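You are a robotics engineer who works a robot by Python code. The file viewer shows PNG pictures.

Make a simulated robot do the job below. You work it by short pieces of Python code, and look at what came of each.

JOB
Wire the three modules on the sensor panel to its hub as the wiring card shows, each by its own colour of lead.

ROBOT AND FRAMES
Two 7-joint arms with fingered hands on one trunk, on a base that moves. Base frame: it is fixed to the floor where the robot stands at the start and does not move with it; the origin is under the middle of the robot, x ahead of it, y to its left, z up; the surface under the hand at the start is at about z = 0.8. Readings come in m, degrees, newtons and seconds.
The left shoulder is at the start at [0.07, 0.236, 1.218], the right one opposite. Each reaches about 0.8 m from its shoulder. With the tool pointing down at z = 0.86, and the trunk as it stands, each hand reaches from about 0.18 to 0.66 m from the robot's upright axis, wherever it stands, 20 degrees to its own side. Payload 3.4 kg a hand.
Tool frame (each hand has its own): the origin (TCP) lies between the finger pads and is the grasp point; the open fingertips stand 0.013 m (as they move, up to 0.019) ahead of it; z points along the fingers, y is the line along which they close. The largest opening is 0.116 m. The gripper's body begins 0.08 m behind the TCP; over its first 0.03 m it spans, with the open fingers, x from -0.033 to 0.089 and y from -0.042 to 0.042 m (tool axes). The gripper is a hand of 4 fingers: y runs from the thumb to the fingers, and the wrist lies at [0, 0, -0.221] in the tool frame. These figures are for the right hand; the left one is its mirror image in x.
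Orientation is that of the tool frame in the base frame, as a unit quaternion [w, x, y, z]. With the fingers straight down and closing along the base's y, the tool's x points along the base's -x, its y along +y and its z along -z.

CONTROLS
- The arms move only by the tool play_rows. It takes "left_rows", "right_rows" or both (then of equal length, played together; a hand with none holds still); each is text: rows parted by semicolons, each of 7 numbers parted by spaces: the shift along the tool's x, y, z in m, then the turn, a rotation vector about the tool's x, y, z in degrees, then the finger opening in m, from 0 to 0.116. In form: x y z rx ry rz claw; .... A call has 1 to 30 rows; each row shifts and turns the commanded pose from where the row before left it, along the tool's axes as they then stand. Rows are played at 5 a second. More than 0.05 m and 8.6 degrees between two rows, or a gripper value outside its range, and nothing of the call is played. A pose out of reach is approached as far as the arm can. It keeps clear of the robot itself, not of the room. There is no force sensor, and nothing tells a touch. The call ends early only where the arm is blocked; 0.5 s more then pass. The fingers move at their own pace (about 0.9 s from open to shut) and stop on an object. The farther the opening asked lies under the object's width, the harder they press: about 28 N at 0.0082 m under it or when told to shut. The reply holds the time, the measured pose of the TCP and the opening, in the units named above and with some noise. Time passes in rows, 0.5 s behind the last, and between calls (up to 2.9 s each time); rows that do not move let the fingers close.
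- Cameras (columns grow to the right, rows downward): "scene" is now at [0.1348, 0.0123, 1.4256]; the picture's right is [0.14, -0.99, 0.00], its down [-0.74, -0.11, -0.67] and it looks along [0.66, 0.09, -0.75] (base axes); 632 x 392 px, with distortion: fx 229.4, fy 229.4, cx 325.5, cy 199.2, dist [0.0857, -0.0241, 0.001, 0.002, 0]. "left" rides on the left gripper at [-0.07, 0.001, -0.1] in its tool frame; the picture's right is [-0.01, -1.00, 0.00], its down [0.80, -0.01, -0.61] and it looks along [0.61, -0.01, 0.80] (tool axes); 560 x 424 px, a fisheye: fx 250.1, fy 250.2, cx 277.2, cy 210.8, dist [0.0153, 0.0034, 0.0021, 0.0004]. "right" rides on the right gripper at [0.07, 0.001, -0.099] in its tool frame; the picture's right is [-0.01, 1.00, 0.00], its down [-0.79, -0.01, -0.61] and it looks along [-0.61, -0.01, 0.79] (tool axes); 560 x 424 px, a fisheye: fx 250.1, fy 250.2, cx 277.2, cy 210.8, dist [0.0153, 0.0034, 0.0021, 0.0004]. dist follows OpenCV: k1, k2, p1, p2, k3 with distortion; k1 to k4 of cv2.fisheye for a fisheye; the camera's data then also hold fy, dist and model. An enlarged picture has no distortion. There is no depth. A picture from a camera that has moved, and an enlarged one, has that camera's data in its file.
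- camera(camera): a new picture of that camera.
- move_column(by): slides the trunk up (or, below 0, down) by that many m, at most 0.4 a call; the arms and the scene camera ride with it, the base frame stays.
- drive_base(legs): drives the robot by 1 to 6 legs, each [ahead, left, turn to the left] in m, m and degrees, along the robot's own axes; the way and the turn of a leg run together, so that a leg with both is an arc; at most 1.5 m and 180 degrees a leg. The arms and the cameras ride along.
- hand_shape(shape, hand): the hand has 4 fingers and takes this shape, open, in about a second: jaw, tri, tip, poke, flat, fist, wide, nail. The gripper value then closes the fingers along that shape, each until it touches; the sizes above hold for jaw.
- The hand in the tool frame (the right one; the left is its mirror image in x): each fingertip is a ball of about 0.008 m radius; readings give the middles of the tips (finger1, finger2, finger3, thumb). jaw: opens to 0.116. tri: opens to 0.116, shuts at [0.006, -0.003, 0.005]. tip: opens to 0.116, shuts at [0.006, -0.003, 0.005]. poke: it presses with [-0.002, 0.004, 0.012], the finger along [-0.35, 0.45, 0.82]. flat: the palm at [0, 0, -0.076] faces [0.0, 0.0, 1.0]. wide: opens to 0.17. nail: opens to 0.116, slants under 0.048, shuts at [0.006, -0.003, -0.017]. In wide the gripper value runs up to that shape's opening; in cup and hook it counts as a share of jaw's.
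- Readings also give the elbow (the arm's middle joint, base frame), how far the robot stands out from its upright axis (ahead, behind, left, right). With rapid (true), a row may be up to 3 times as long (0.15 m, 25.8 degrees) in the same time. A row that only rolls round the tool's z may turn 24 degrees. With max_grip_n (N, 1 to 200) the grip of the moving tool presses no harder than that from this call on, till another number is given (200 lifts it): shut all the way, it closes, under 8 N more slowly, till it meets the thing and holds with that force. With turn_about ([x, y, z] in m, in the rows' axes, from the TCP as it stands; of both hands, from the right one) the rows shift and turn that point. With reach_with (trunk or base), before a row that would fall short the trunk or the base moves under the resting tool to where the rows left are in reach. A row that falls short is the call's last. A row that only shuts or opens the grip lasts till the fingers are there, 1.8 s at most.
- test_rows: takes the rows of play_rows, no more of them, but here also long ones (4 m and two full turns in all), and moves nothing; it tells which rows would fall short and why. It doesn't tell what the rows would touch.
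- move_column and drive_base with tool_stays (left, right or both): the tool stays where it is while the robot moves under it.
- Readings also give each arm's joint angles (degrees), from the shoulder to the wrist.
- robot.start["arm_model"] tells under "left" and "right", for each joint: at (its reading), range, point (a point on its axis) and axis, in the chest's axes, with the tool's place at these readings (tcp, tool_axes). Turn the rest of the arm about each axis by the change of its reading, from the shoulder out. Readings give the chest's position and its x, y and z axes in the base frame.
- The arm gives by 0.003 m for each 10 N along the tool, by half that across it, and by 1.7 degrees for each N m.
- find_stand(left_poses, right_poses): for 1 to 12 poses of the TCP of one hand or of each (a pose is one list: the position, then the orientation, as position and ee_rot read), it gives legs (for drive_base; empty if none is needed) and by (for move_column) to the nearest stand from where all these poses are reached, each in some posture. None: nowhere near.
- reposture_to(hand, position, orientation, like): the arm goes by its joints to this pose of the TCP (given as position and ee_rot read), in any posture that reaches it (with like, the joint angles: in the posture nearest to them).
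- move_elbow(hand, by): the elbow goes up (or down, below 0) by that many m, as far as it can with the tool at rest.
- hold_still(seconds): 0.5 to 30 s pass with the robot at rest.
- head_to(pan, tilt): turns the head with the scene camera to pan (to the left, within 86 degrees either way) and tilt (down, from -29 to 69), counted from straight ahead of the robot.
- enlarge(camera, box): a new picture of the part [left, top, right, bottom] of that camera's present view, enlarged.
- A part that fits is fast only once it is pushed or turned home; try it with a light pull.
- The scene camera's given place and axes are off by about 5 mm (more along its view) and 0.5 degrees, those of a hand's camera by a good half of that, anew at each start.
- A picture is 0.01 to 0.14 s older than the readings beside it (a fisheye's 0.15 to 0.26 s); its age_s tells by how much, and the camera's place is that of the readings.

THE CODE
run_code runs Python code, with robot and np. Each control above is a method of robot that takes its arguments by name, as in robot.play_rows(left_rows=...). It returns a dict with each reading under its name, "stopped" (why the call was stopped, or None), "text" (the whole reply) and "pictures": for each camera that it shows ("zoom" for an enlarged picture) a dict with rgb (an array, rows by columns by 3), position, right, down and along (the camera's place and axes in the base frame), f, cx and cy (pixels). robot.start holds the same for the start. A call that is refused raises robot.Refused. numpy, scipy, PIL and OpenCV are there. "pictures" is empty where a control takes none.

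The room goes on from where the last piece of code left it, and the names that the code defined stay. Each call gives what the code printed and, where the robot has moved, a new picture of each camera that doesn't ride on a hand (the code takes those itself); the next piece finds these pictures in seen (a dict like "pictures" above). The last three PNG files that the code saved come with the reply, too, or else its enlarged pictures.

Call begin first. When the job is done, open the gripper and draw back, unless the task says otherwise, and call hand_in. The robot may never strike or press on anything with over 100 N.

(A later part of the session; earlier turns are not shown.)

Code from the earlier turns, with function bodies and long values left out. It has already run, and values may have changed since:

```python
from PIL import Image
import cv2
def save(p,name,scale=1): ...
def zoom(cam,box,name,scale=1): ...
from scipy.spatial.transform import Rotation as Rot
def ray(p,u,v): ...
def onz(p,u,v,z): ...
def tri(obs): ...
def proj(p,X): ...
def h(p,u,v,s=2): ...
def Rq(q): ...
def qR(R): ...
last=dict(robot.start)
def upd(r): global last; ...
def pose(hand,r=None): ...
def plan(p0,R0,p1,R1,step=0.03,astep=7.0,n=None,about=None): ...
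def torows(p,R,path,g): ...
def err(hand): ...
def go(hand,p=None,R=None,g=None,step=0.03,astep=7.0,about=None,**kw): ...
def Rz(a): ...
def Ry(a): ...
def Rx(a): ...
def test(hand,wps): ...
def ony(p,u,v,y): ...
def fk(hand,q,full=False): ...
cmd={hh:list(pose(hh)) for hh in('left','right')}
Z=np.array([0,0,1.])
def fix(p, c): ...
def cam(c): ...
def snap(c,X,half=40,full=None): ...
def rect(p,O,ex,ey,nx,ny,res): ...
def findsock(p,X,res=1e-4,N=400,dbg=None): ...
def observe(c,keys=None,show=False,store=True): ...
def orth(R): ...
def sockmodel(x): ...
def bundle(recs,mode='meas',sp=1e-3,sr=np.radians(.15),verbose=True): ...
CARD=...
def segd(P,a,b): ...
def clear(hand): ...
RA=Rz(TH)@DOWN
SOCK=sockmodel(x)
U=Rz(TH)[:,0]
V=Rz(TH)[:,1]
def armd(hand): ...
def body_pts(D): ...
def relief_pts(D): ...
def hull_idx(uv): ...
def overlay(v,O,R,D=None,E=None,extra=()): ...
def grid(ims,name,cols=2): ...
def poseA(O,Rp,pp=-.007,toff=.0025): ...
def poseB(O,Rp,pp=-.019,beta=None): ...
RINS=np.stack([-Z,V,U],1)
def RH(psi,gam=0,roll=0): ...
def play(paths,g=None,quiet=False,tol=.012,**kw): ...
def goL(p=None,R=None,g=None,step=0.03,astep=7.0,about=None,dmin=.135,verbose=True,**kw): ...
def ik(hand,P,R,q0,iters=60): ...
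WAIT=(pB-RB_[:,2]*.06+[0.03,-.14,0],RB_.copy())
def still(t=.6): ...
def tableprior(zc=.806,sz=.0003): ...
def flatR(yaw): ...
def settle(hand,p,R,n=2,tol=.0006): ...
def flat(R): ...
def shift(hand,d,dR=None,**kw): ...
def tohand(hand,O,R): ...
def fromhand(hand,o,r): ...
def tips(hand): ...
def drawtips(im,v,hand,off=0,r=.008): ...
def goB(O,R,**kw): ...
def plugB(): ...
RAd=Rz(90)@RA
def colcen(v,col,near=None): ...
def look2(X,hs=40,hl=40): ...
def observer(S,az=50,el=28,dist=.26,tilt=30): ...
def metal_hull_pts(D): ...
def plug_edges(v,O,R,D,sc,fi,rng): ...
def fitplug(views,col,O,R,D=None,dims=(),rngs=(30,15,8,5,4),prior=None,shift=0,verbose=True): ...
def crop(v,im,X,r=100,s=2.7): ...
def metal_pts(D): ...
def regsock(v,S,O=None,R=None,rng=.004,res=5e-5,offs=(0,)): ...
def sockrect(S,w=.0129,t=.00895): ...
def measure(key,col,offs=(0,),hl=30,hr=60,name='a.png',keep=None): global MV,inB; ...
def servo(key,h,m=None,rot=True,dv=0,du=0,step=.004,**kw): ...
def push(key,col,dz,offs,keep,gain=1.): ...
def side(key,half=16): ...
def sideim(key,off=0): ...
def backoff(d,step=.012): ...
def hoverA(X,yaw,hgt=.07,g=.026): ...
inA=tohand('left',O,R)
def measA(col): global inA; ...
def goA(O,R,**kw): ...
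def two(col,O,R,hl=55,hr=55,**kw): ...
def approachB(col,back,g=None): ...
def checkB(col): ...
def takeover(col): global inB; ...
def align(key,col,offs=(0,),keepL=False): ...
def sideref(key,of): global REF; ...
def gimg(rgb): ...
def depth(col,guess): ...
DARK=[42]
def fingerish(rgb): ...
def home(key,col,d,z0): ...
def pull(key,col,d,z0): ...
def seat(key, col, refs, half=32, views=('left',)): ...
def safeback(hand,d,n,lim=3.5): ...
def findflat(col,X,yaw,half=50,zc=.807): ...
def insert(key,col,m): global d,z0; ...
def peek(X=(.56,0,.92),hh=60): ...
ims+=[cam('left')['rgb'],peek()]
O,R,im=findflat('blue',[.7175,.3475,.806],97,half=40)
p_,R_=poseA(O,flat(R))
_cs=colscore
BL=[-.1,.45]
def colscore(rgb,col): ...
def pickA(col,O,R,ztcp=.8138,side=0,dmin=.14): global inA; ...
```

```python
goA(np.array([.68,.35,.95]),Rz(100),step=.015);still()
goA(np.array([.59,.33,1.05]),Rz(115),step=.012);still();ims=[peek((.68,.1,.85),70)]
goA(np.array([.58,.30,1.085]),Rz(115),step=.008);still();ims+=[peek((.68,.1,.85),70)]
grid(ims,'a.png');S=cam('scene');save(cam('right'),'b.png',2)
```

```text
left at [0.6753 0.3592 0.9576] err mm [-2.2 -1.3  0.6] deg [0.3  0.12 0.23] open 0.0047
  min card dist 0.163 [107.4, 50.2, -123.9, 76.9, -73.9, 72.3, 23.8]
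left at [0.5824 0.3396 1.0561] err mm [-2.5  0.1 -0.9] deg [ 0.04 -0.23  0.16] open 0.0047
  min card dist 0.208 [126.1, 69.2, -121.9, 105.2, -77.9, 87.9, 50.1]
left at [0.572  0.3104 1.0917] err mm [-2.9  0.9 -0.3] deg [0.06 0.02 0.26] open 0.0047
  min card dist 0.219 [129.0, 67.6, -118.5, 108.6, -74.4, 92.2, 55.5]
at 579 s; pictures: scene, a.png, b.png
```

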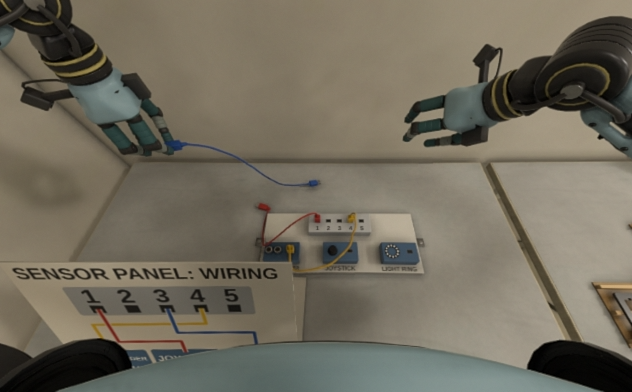

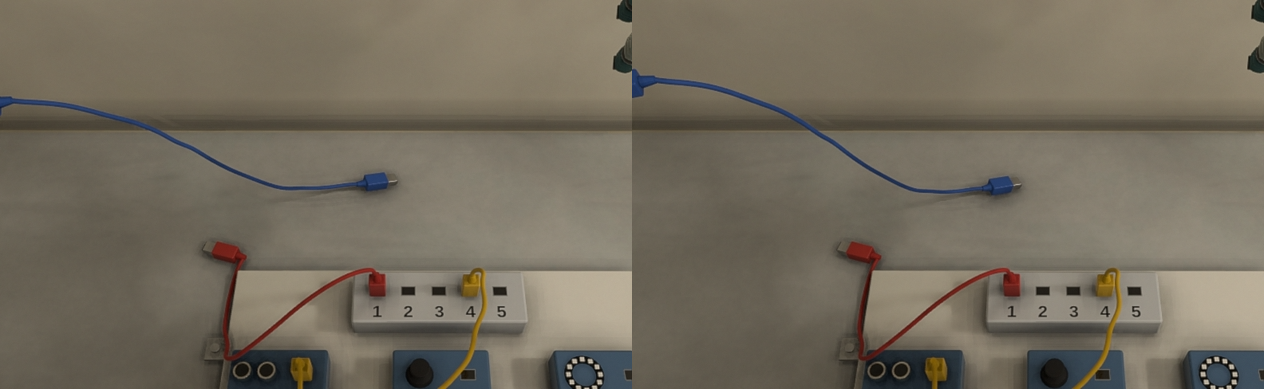

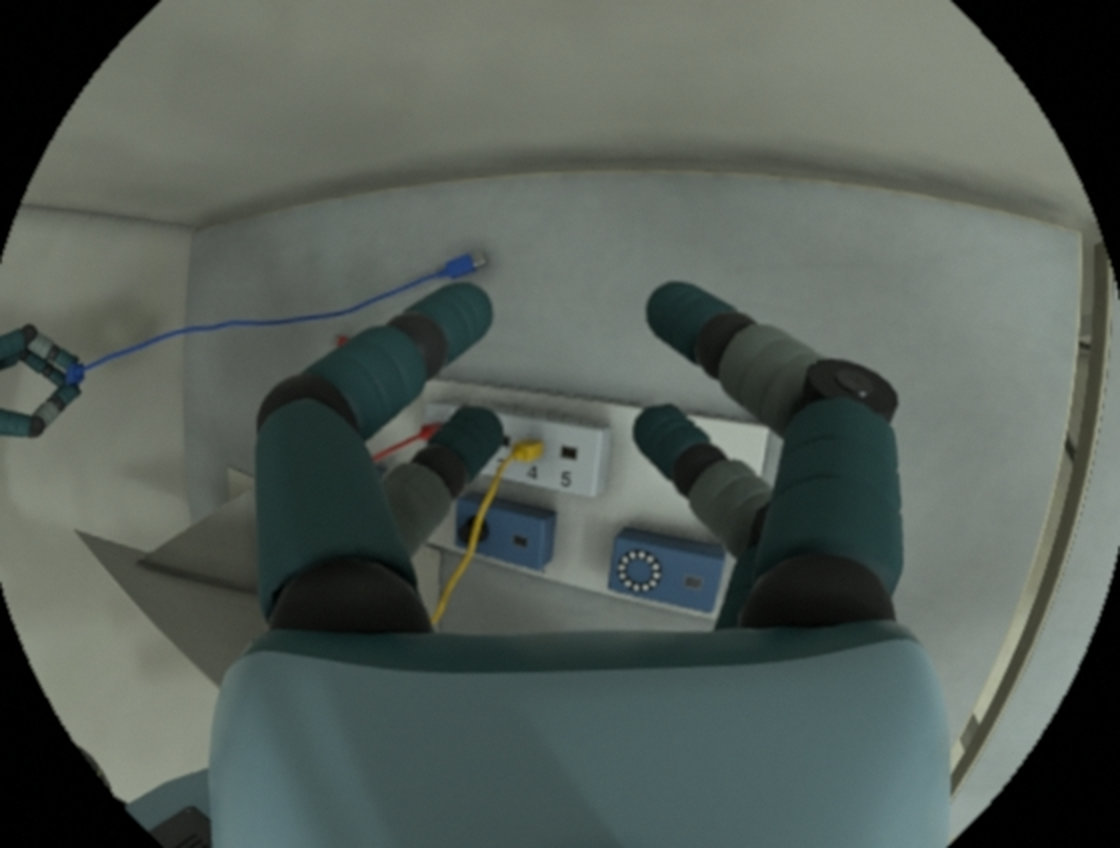

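```python
goA(np.array([.545,.32,1.11]),Rz(120),step=.008);still();z=snap('scene',np.array([.71,.09,.81]),25);print(onz(z,*colcen(z,'blue'),.809));ims=[peek((.68,.1,.85),70)]
goA(np.array([.66,.2,1.07]),Rz(80),step=.015);still();ims+=[peek((.68,.1,.85),70)]
HO=(np.array([.715,0.03,1.04]),RH(25,41,25))
goA(*HO,step=.015);still();ims+=[peek((.68,.05,.9),70)]
if armd('left')<.16: upd(robot.move_elbow(hand='left',by=0.08))
ims.append(measA('blue'));grid(ims,'a.png');save(cam('right'),'b.png',2)
```

```text
left at [0.5367 0.3291 1.1185] err mm [-2.4  0.1  1.5] deg [-0.23  0.05  0.09] open 0.0047
  min card dist 0.222 [133.7, 75.4, -116.4, 112.9, -74.1, 99.9, 59.2]
[0.6928 0.1026 0.809 ]
left at [0.6599 0.2099 1.0783] err mm [-1.4 -0.8  1.3] deg [ 0.13 -0.28  0.53] open 0.0047
  min card dist 0.207 [117.7, 41.9, -112.9, 90.9, -69.7, 85.4, 27.2]
left at [0.7205 0.0396 1.033 ] err mm [-0.5 -0.5 -1.7] deg [0.03 0.03 0.36] open 0.0047
  min card dist 0.093 [70.5, 40.4, -81.1, 76.7, -30.4, 52.8, -41.9]
fit: edges [139] res med 0.25, 90% 0.71 px 
inA [0.0127 0.0011 0.0056] [[-0.9975 -0.0106  0.0693]
 [-0.0116  0.9998 -0.0138]
 [-0.0691 -0.0146 -0.9975]]
at 593 s; pictures: scene, a.png, b.png
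```

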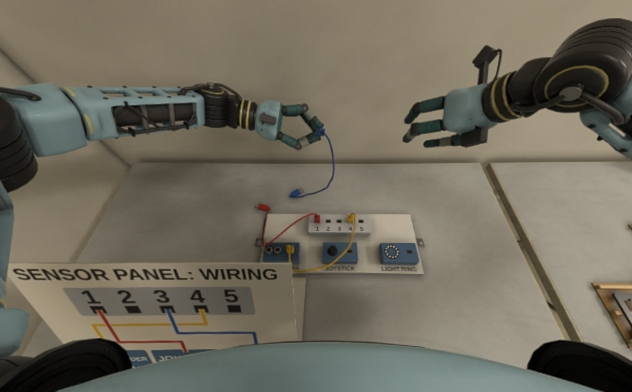

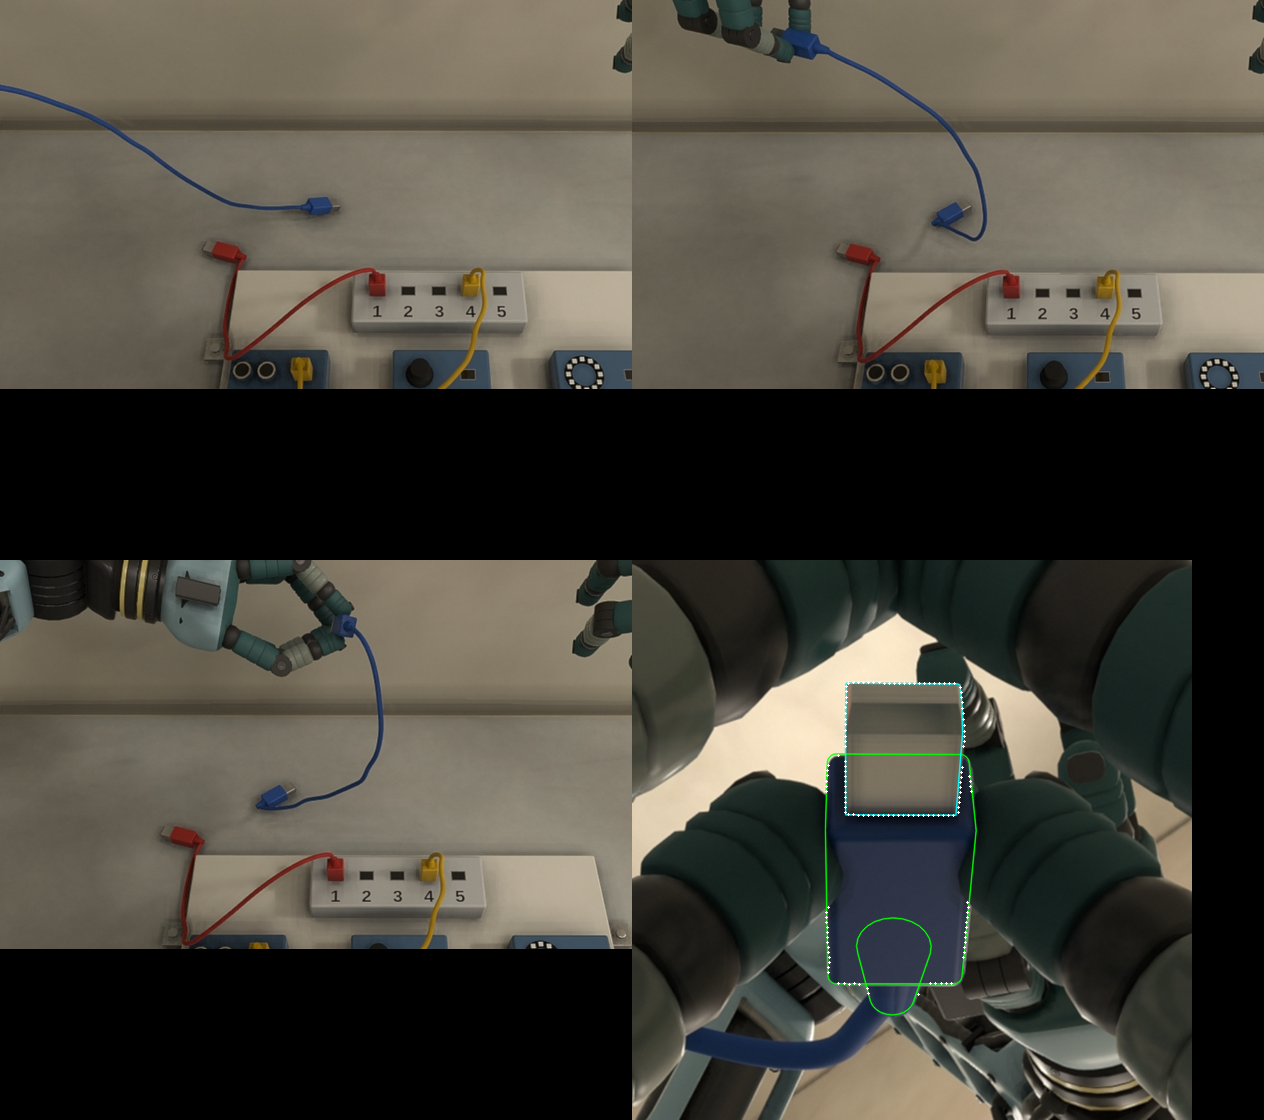

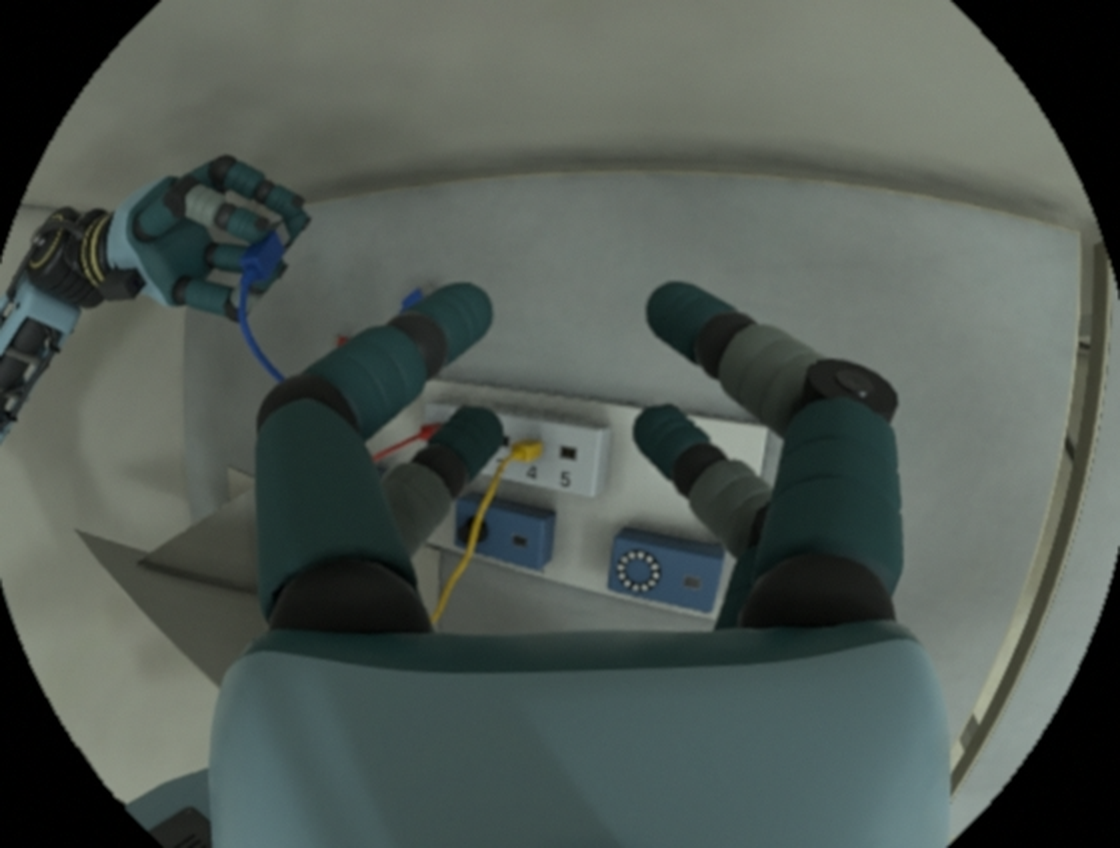

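```python
def goL(p=None,R=None,g=None,step=0.03,astep=7.0,about=None,dmin=.135,verbose=True,**kw):
    p0,R0=cmd['left'];p=p0 if p is None else np.array(p,float);R=R0 if R is None else R
    path=plan(p0,R0,p,R,step,astep,about=about);m=1;i=0
    t=test('left',path) if len(path)<=30 else test('left',[path[len(path)//2],path[-1]])
    if not t.startswith('every row'): raise RuntimeError(t)
    per=(np.linalg.norm(p-p0)*.6+Rot.from_matrix(R0.T@R).magnitude()*.2)/len(path)+1e-4
    while i<len(path):
        d=armd('left')
        if d<dmin:
            upd(robot.move_elbow(hand='left',by=0.08));d=armd('left')
            if d<.1: clear('left');raise RuntimeError('too near the card')
        k=int(np.clip((d-.115)/per,1,6))
        play({'left':path[i:i+k]},{} if g is None else {'left':g},quiet=(i+k<len(path)) or not verbose,**kw);i+=k
        m=min(m,armd('left'))
    if verbose: print('  min card dist %.3f'%m,last['left_joint angles'])
clear('left');BETA=16
O,R=fromhand('left',*inA);pB,RB_=poseB(O,R)
go('right',pB-RB_[:,2]*.07+[0,0,.01],RB_,g=.036,step=.02);still()
ims=approachB('blue',.025)
ims=checkB('blue');grid(ims,'a.png');save(cam('right'),'b.png',2)
```

```text
left card dist: upper 0.162 fore 0.178 hand 0.310 elbow [0.431 0.355 1.231] q [96.1, 36.1, -122.1, 76.6, 11.2, 49.4, -66.2]
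right at [ 0.6491 -0.0075  1.1105] err mm [ 1.  -1.  -0.7] deg [-0.07 -0.25  0.08] open 0.0349
fit: edges [130, 36] res med 0.17, 90% 0.62 px shift [[-0.1, 0.8, -1.3], [0.1, -0.8, 1.3]]
pinch pt in B [0.0146 0.0016 0.0802]
right at [0.6696 0.0118 1.0674] err mm [ 1.3 -1.  -0.3] deg [0.23 0.1  0.12] open 0.0349
right settled [ 0.9  0.1 -0.7] [-0.17 -0.15  0.05]
fit: edges [131, 53] res med 0.19, 90% 0.62 px shift [[-0.2, 0.7, -1.2], [0.2, -0.7, 1.2]]
pinch pt in B [0.0196 0.0002 0.03  ]
at 600 s; pictures: scene, a.png, b.png
```

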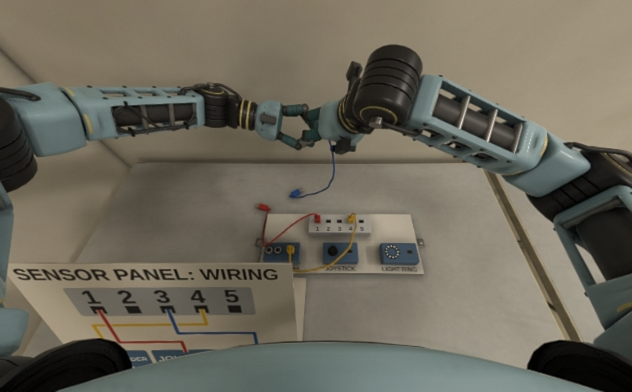

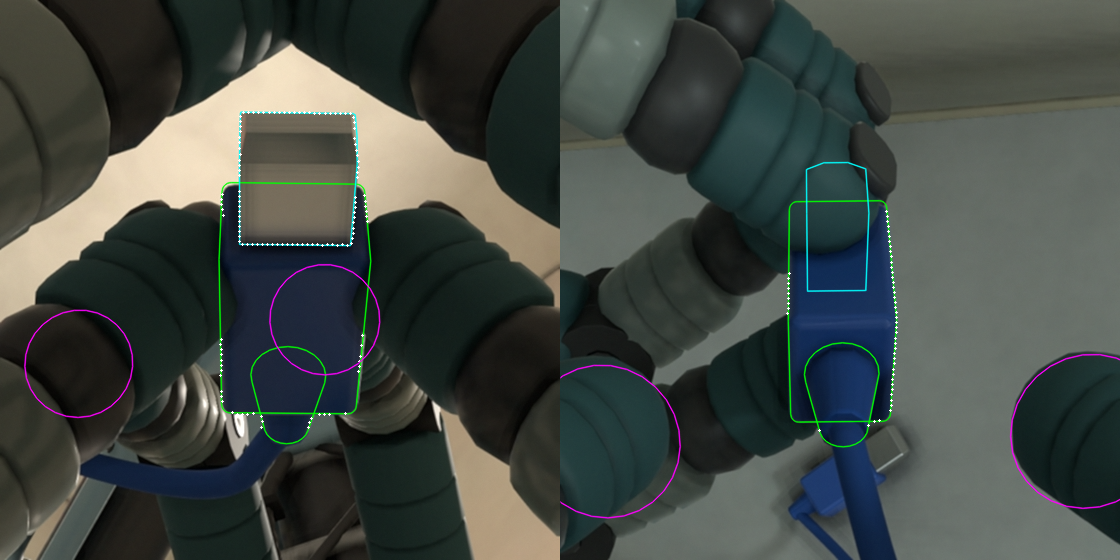

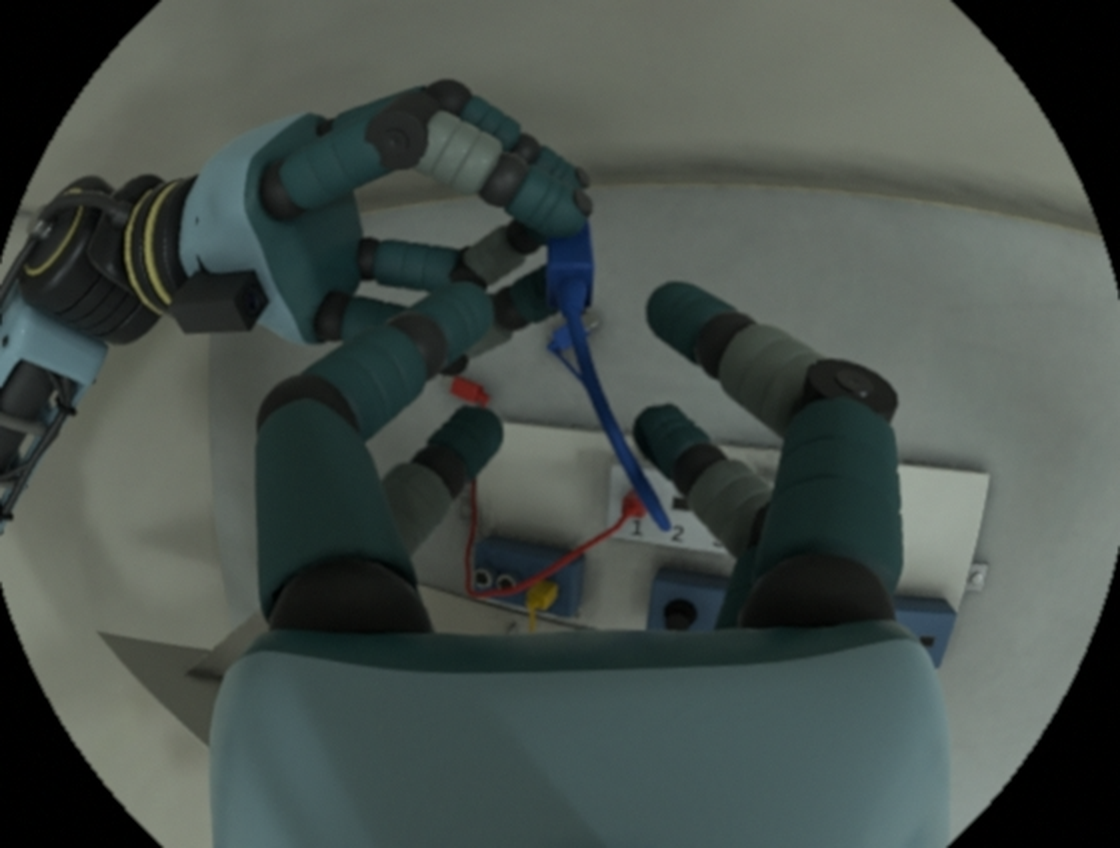

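```python
def finalB(col):
    approachB(col,0,g=.028)
    for i in range(2):
        O,R=fromhand('left',*inA);O,R,sh,vs,ims,D=two(col,O,R)
        o,r=tohand('right',O+sh[1]-R[:,0]*.019,R);e=o-[.019,.0006,.0037];print('pinch err',e*1000)
        if abs(e).max()<.0013: break
        assert abs(e).max()<.006
        shift('right',pose('right')[1]@e*.8,quiet=True);still()
    takeover(col)
finalB('blue')
```

```text
fit: edges [129, 53] res med 0.19, 90% 0.63 px shift [[-0.2, 0.8, -1.2], [0.2, -0.8, 1.2]]
pinch pt in B [0.0196 0.0002 0.0299]
right at [0.6834 0.0223 1.0492] err mm [ 2.7 -0.9  1.7] deg [ 0.03 -0.23  0.21] open 0.0285
right settled [-0.5 -0.1  0. ] [-0.01 -0.31  0.02]
fit: edges [106, 66] res med 0.23, 90% 0.60 px shift [[0.1, 1.0, -0.7], [-0.1, -1.0, 0.7]]
pinch err [-0.3997  0.3759  0.7215]
right at [0.6803 0.0213 1.0461] err mm [ 1.9 -1.2  0.2] deg [-0.1  -0.28  0.13] open 0.0097
[[0.0187, 0.0119, 0.0056], [-0.0195, 0.0048, 0.0026], [-0.0184, -0.0054, 0.0015], [0.0174, -0.011, 0.0031]]
fit: edges [118, 35] res med 0.31, 90% 0.72 px shift [[1.2, 1.2, -1.6], [-1.2, -1.2, 1.6]]
left at [0.7189 0.0397 1.033 ] err mm [-2.1 -0.4 -1.7] deg [-0.06 -0.01  0.57] open 0.0303
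left at [0.7144 0.0745 1.0434] err mm [-2.   1.4 -2. ] deg [-0.02 -0.09  0.64] open 0.0299
  min card dist 0.166 [97.9, 40.6, -122.7, 77.2, 9.0, 53.2, -65.0]
fit: edges [131, 98] res med 0.24, 90% 0.70 px shift [[-0.4, -0.3, -1.2], [0.4, 0.3, 1.2]]
in B [0.0186 0.0004 0.0022] [[ 0.2766 -0.961   0.0015]
 [-0.0193 -0.0071 -0.9998]
 [ 0.9608  0.2765 -0.0206]]
at 609 s; pictures: scene, a.png, b.png
```

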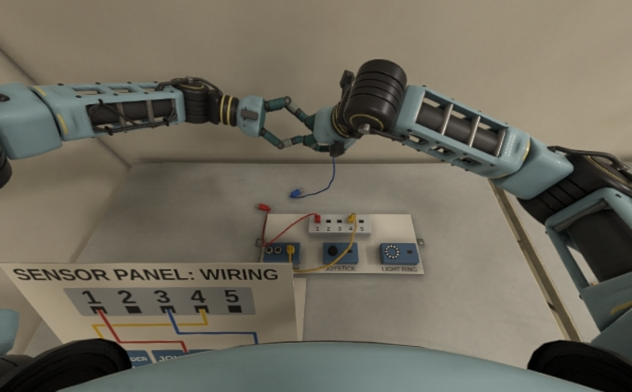

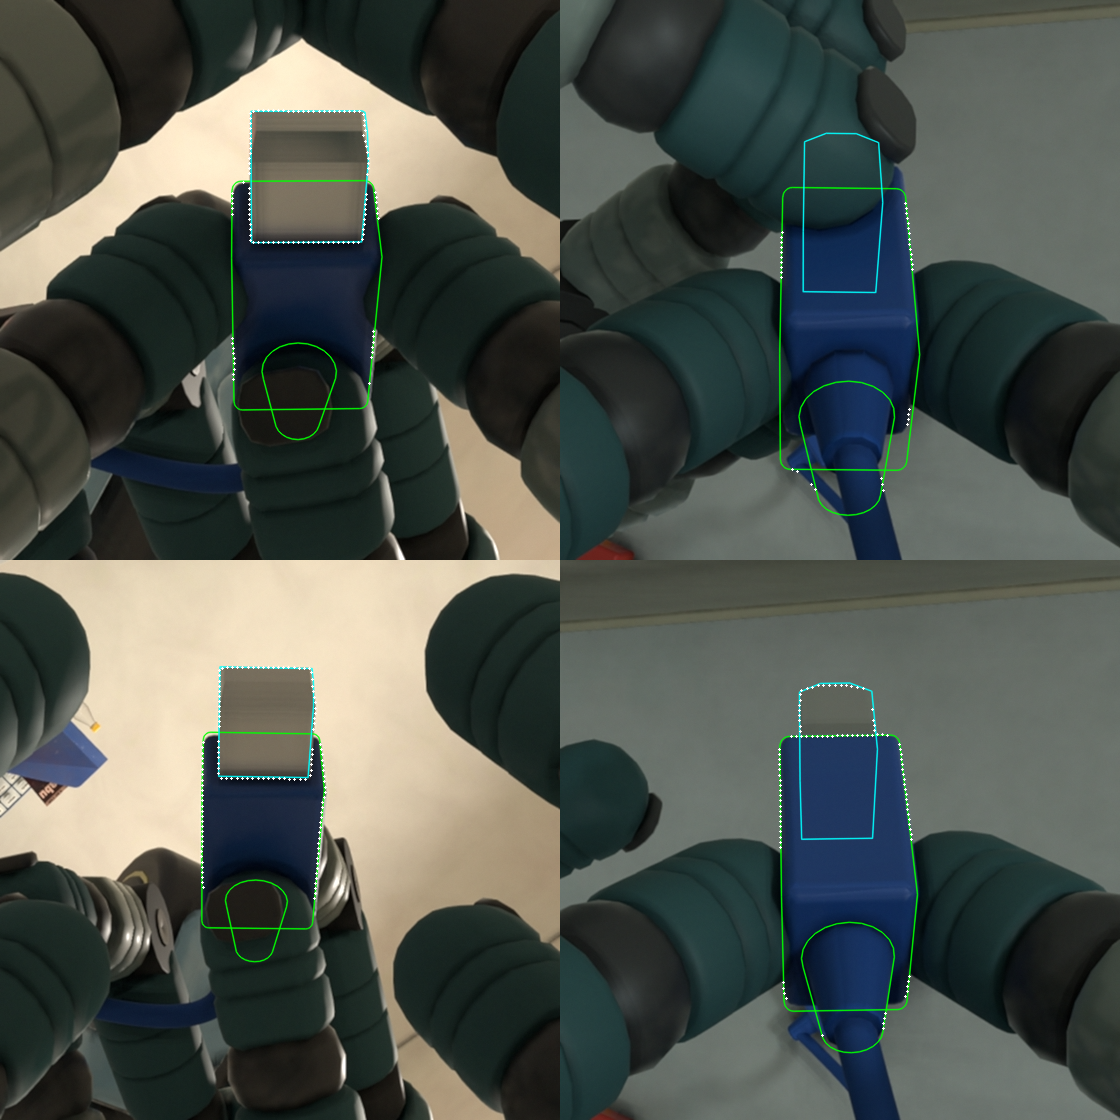

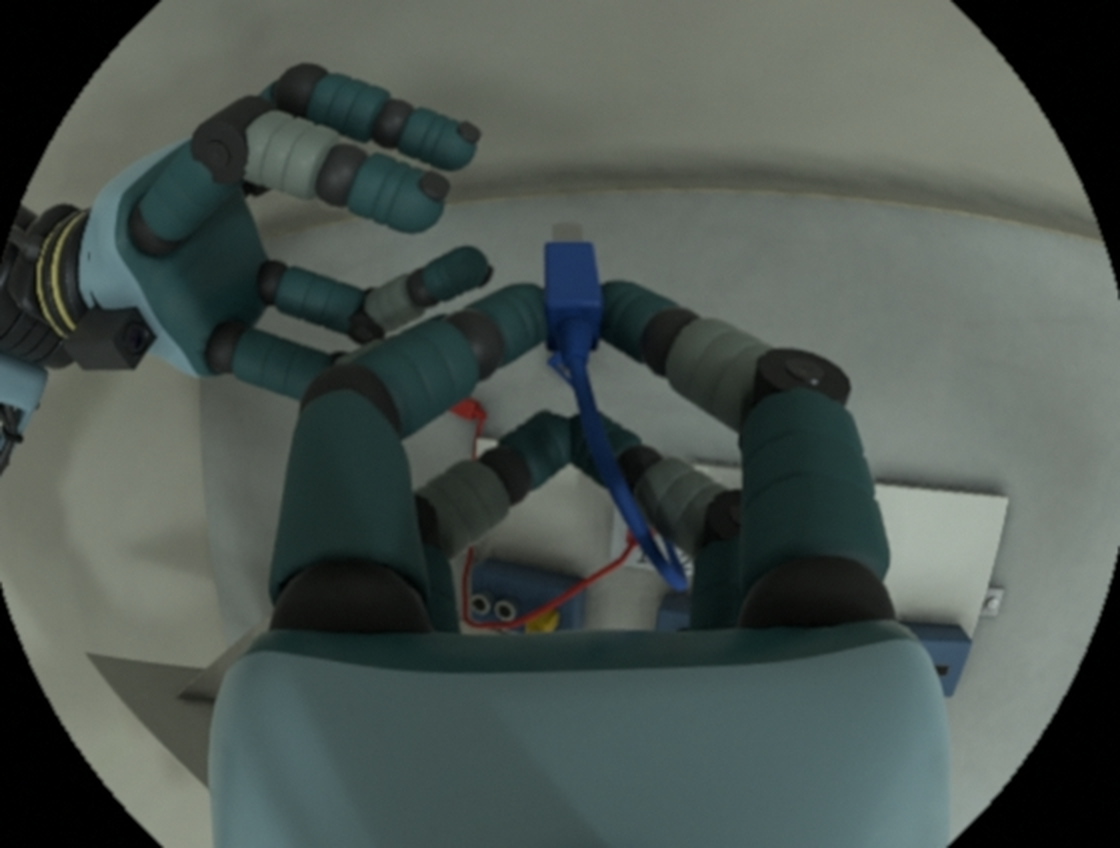

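```python
goL(cmd['left'][0]-cmd['left'][1][:,2]*.09+[0,0,.02],step=.03,dmin=.15)
po,Ro=observer(SOCK['3'],az=40)
goL(po+[0.02,.15,.1],Ro,g=.116,dmin=.15)
goB(np.array([.70,-.02,.99]),RINS,step=.015,astep=5);still();ims=[cam('left')['rgb']]
goB(SOCK['3']+U*.06+Z*.07,RINS,step=.012);still();ims+=[cam('left')['rgb']]
goB(SOCK['3']+U*.01+Z*.045,RINS,step=.008);still();ims+=[cam('left')['rgb'],cam('right')['rgb'],peek()]
grid(ims,'b.png')
```

```text
left at [0.7036 0.1565 1.0932] err mm [-1.1 -1.5  0.3] deg [-0.06 -0.01  0.57] open 0.0299
  min card dist 0.178 [104.5, 50.1, -123.5, 75.8, 4.0, 64.7, -59.3]
left at [0.688  0.1964 1.0139] err mm [-1.3 -1.1  0.7] deg [0.04 0.04 0.28] open 0.116
  min card dist 0.178 [103.5, 23.3, -126.0, 47.8, -34.7, 93.8, -34.8]
right at [ 0.698  -0.0066  1.0166] err mm [-0.2 -3.8  0.4] deg [ 0.08 -0.15  0.03] open 0.0092
right at [ 0.6475 -0.0173  0.9405] err mm [ 1.1 -2.2  1.5] deg [ 0.07 -0.14 -0.06] open 0.0092
right at [ 0.5978 -0.0242  0.9145] err mm [ 1.  -2.7  0.5] deg [-0.01 -0.22 -0.07] open 0.0092
at 626 s; pictures: scene, b.png
```

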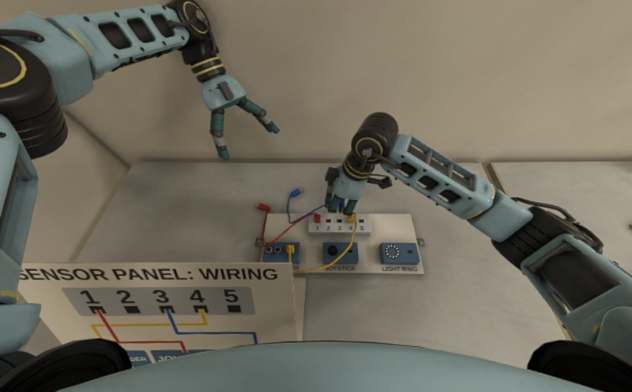

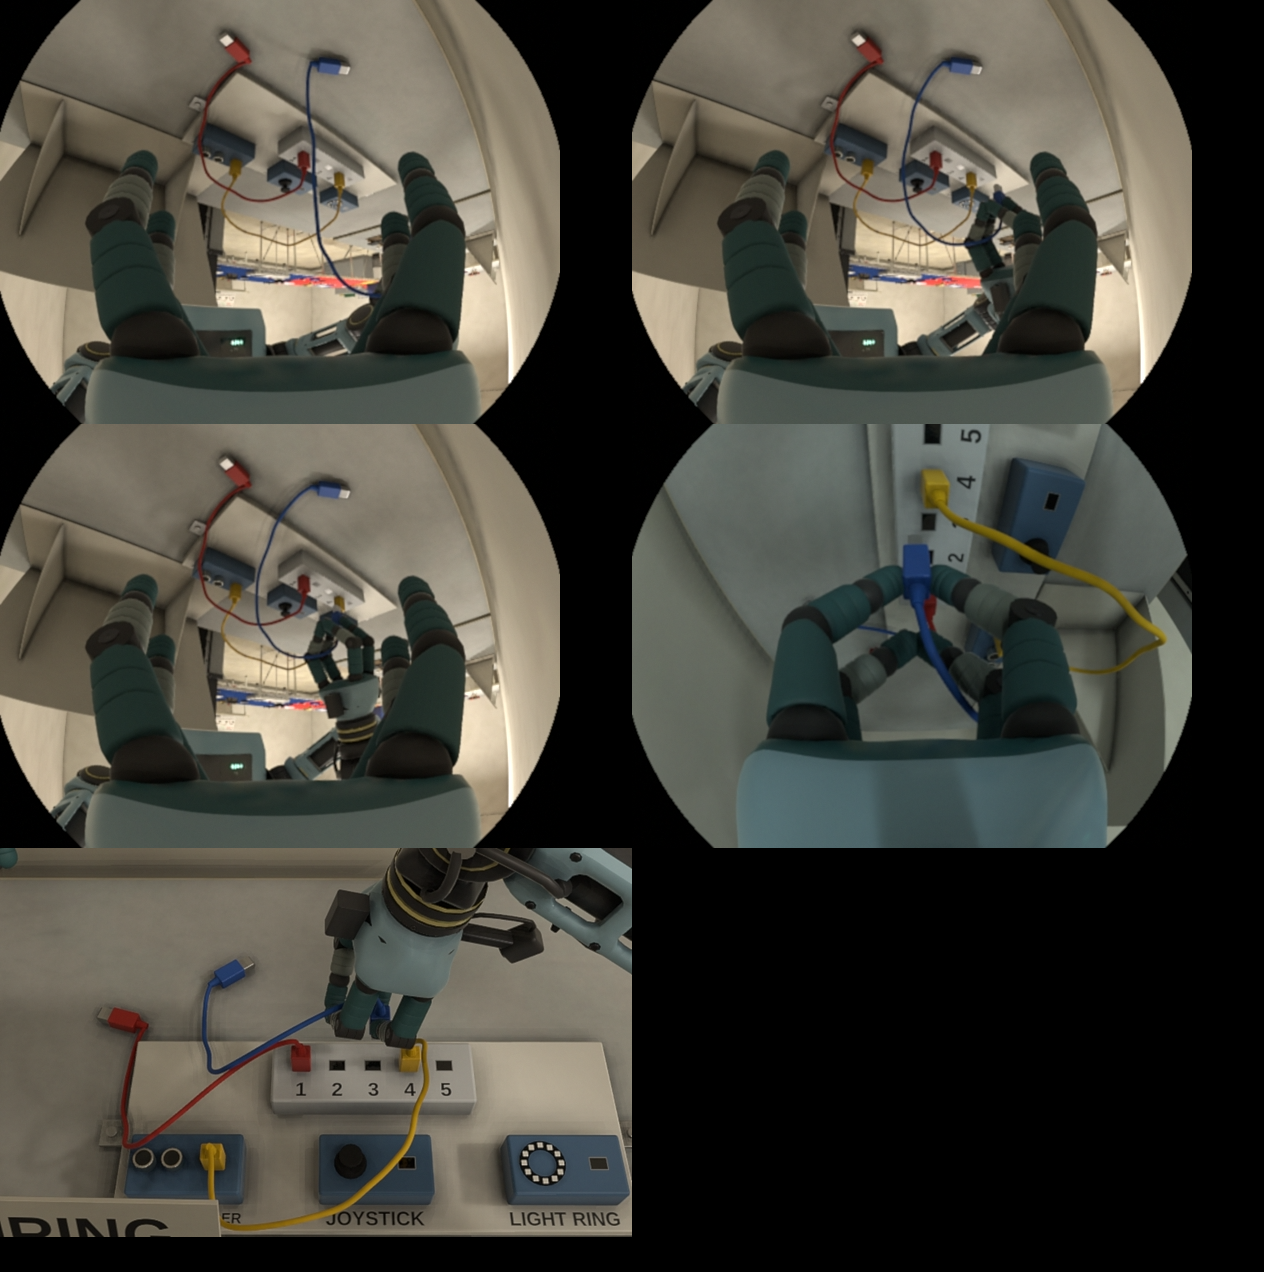

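```python
goB(SOCK['3']+Z*.025+V*.002,RINS,step=.006)
po,Ro=observer(SOCK['3'],az=28,el=30,dist=.25,tilt=22)
goL(po+[0,.03,.08],Ro,g=.06,dmin=.15);goL(po,Ro,dmin=.14,step=.02);still(1)
grid([cam('left')['rgb'],cam('right')['rgb']],'b.png');m=measure('3','blue',offs=(0,),name='a.png')
```

```text
right at [ 0.5879 -0.0222  0.8951] err mm [ 1.3 -1.4  1.1] deg [ 0.07 -0.14 -0.06] open 0.0092
left at [0.6802 0.055  0.9831] err mm [-1.6 -1.1  1.8] deg [-0.3   0.08  0.56] open 0.0599
  min card dist 0.178 [103.1, 9.1, -122.7, 57.0, -40.7, 81.9, -26.5]
left at [0.6792 0.0248 0.9015] err mm [-2.6 -1.3  0.2] deg [-0.28  0.1   0.7 ] open 0.0599
  min card dist 0.149 [92.1, 1.9, -123.5, 47.6, -43.4, 76.8, -28.3]
fit: edges [125, 100] res med 0.38, 90% 0.82 px shift [[-0.0, -0.0, -0.1], [0.0, 0.0, 0.1]]
cam offs [[2.9, 0.4], [-0.6, 0.4]] TIP uvz mm [ 0.49 -1.21 12.05] ang uvz [-0.88  0.76  0.49]
at 633 s; pictures: scene, b.png, a.png
```

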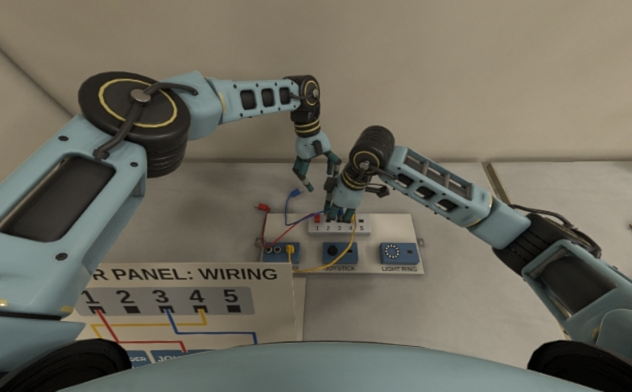

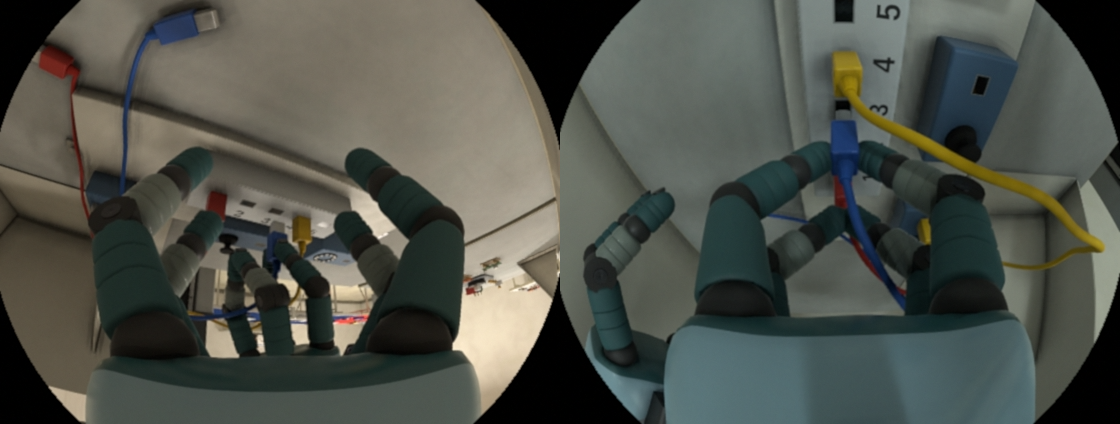

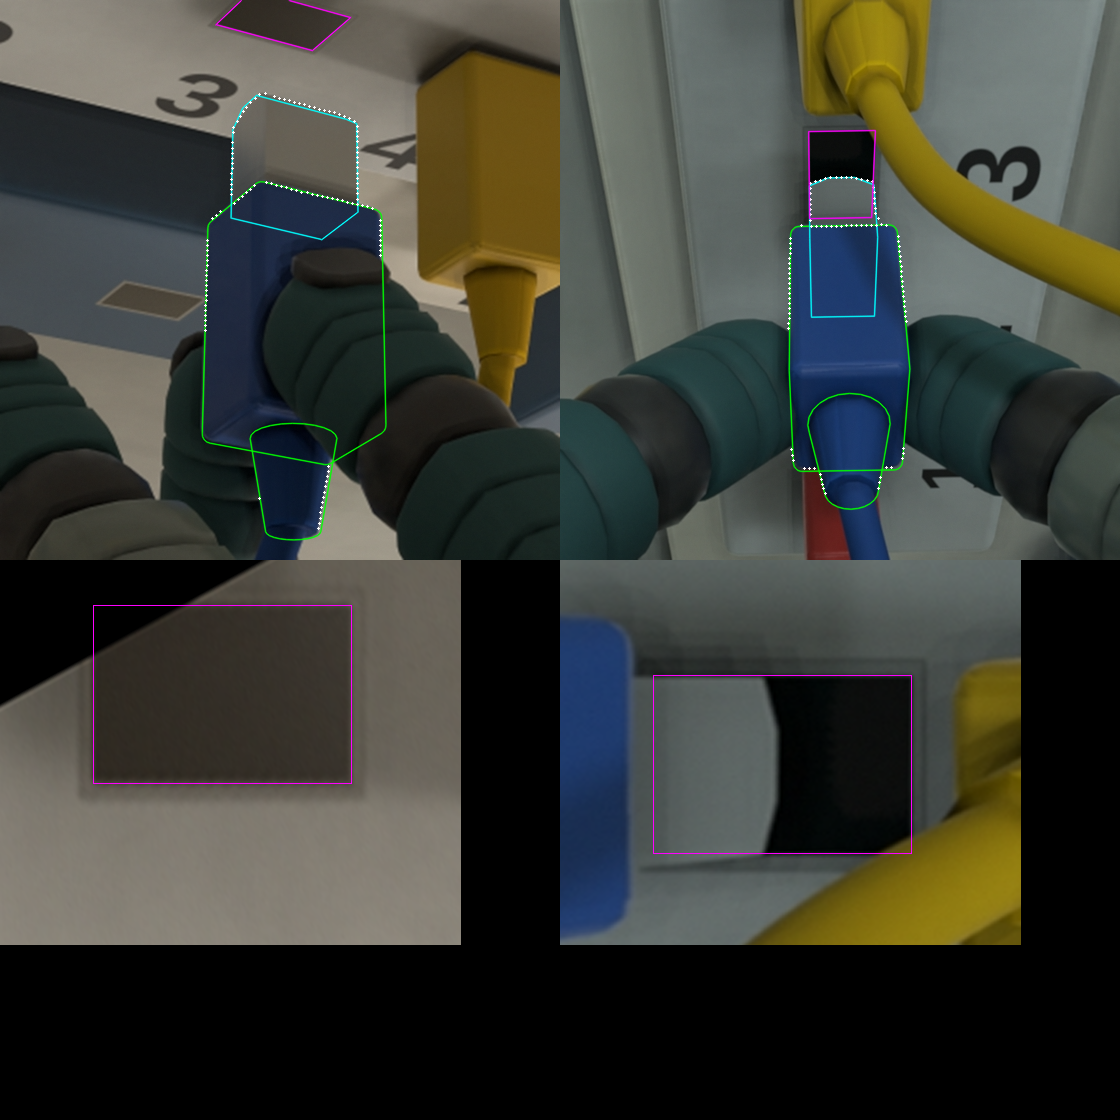

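```python
import inspect
m=align('3','blue',offs=(0,))
```

```text
right at [ 0.5858 -0.0246  0.889 ] err mm [ 0.1 -4.3  1.8] deg [-0.13  0.04  0.03] open 0.0092
fit: edges [107, 93] res med 0.40, 90% 0.77 px shift [[0.2, -0.1, -0.2], [-0.2, 0.1, 0.2]]
cam offs [[3.05, 0.5], [0.4, 1.4]] TIP uvz mm [-0.76 -1.22  5.19] ang uvz [-0.45 -0.1  -0.03]
right at [ 0.5883 -0.0227  0.8846] err mm [ 2.  -3.7  0.1] deg [-0.13 -0.1  -0.08] open 0.0092
fit: edges [120, 92] res med 0.50, 90% 0.83 px shift [[0.4, -0.3, -0.3], [-0.4, 0.3, 0.3]]
cam offs [[2.9, 0.55], [2.3, 0.45]] TIP uvz mm [-0.46 -0.95  1.61] ang uvz [-0.4  -0.23 -0.47]
right at [ 0.5889 -0.023   0.8857] err mm [ 2.3 -5.   1.3] deg [-0.22 -0.03 -0.06] open 0.0092
fit: edges [117, 97] res med 0.38, 90% 0.81 px shift [[0.0, -0.0, -0.0], [-0.0, 0.0, 0.0]]
cam offs [[2.9, 0.55], [0.2, 1.5]] TIP uvz mm [1.01 0.01 1.39] ang uvz [-0.63 -0.03 -0.02]
right at [ 0.5861 -0.023   0.8844] err mm [ 0.5 -4.8  0.2] deg [-0.22 -0.03 -0.06] open 0.0092
fit: edges [116, 90] res med 0.38, 90% 0.84 px shift [[0.2, -0.1, -0.2], [-0.2, 0.1, 0.2]]
cam offs [[2.75, 0.5], [2.1, 0.9]] TIP uvz mm [-0.36  0.4   1.05] ang uvz [-0.26 -0.49 -0.69]
right at [ 0.5876 -0.0233  0.8853] err mm [ 1.6 -4.8  0.9] deg [-0.22 -0.03 -0.06] open 0.0092
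fit: edges [115, 96] res med 0.35, 90% 0.79 px shift [[0.0, -0.1, -0.0], [-0.0, 0.1, 0.0]]
cam offs [[2.9, 0.55], [0.1, 1.35]] TIP uvz mm [1.12 0.17 1.59] ang uvz [-0.54 -0.1  -0.02]
right at [ 0.5855 -0.0221  0.8854] err mm [ 0.6 -3.3  1.4] deg [-0.2  -0.04  0.02] open 0.0092
fit: edges [109, 81] res med 0.42, 90% 0.80 px shift [[-0.0, -0.0, -0.0], [0.0, 0.0, 0.0]]
cam offs [[2.9, 0.45], [0.95, -0.7]] TIP uvz mm [-0.64  0.92  0.99] ang uvz [-0.32 -0.56 -0.3 ]
at 641 s; pictures: scene, a.png
```

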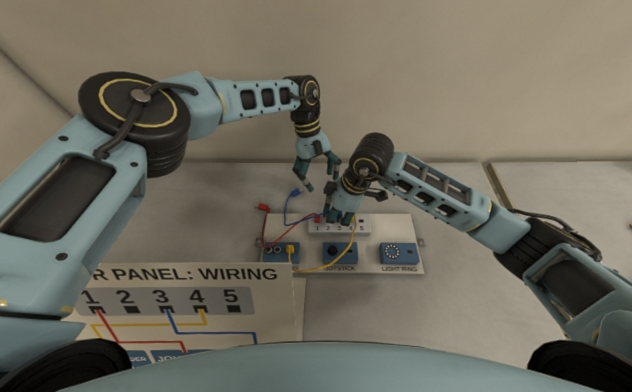

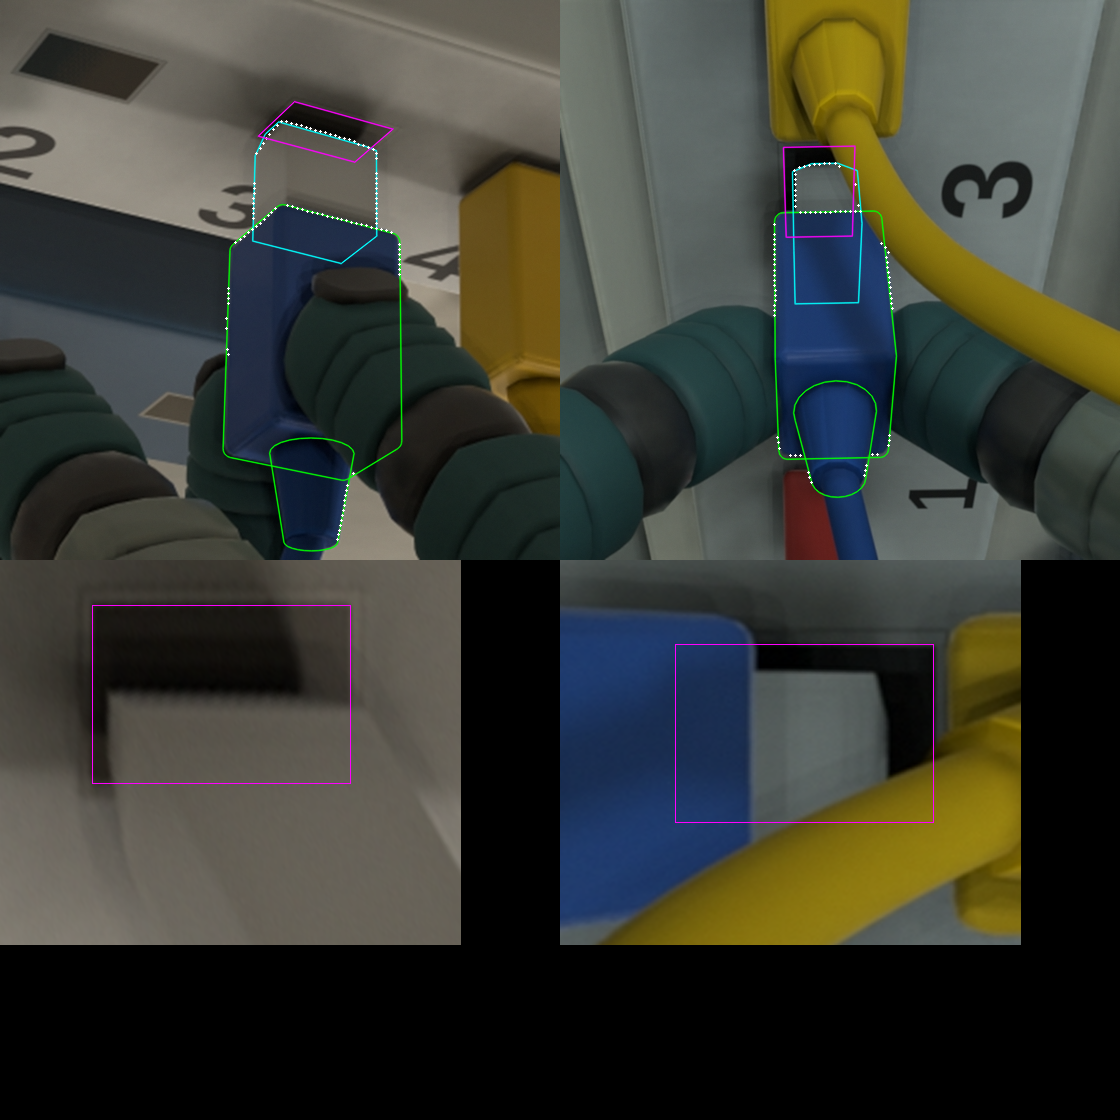

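```python
shift('right',-V*.0007+U*.0003+Z*.0002,step=.001);still(.8)
m=measure('3','blue',offs=(0,))
```

```text
right at [ 0.5859 -0.0232  0.8852] err mm [ 0.6 -3.7  1. ] deg [-0.05  0.13  0.04] open 0.0092
fit: edges [116, 80] res med 0.32, 90% 0.84 px shift [[0.2, -0.2, -0.1], [-0.2, 0.2, 0.1]]
cam offs [[2.85, 0.45], [1.2, 0.75]] TIP uvz mm [-0.2  -0.46  1.21] ang uvz [-0.29 -0.68 -0.88]
at 643 s; pictures: scene, a.png
```

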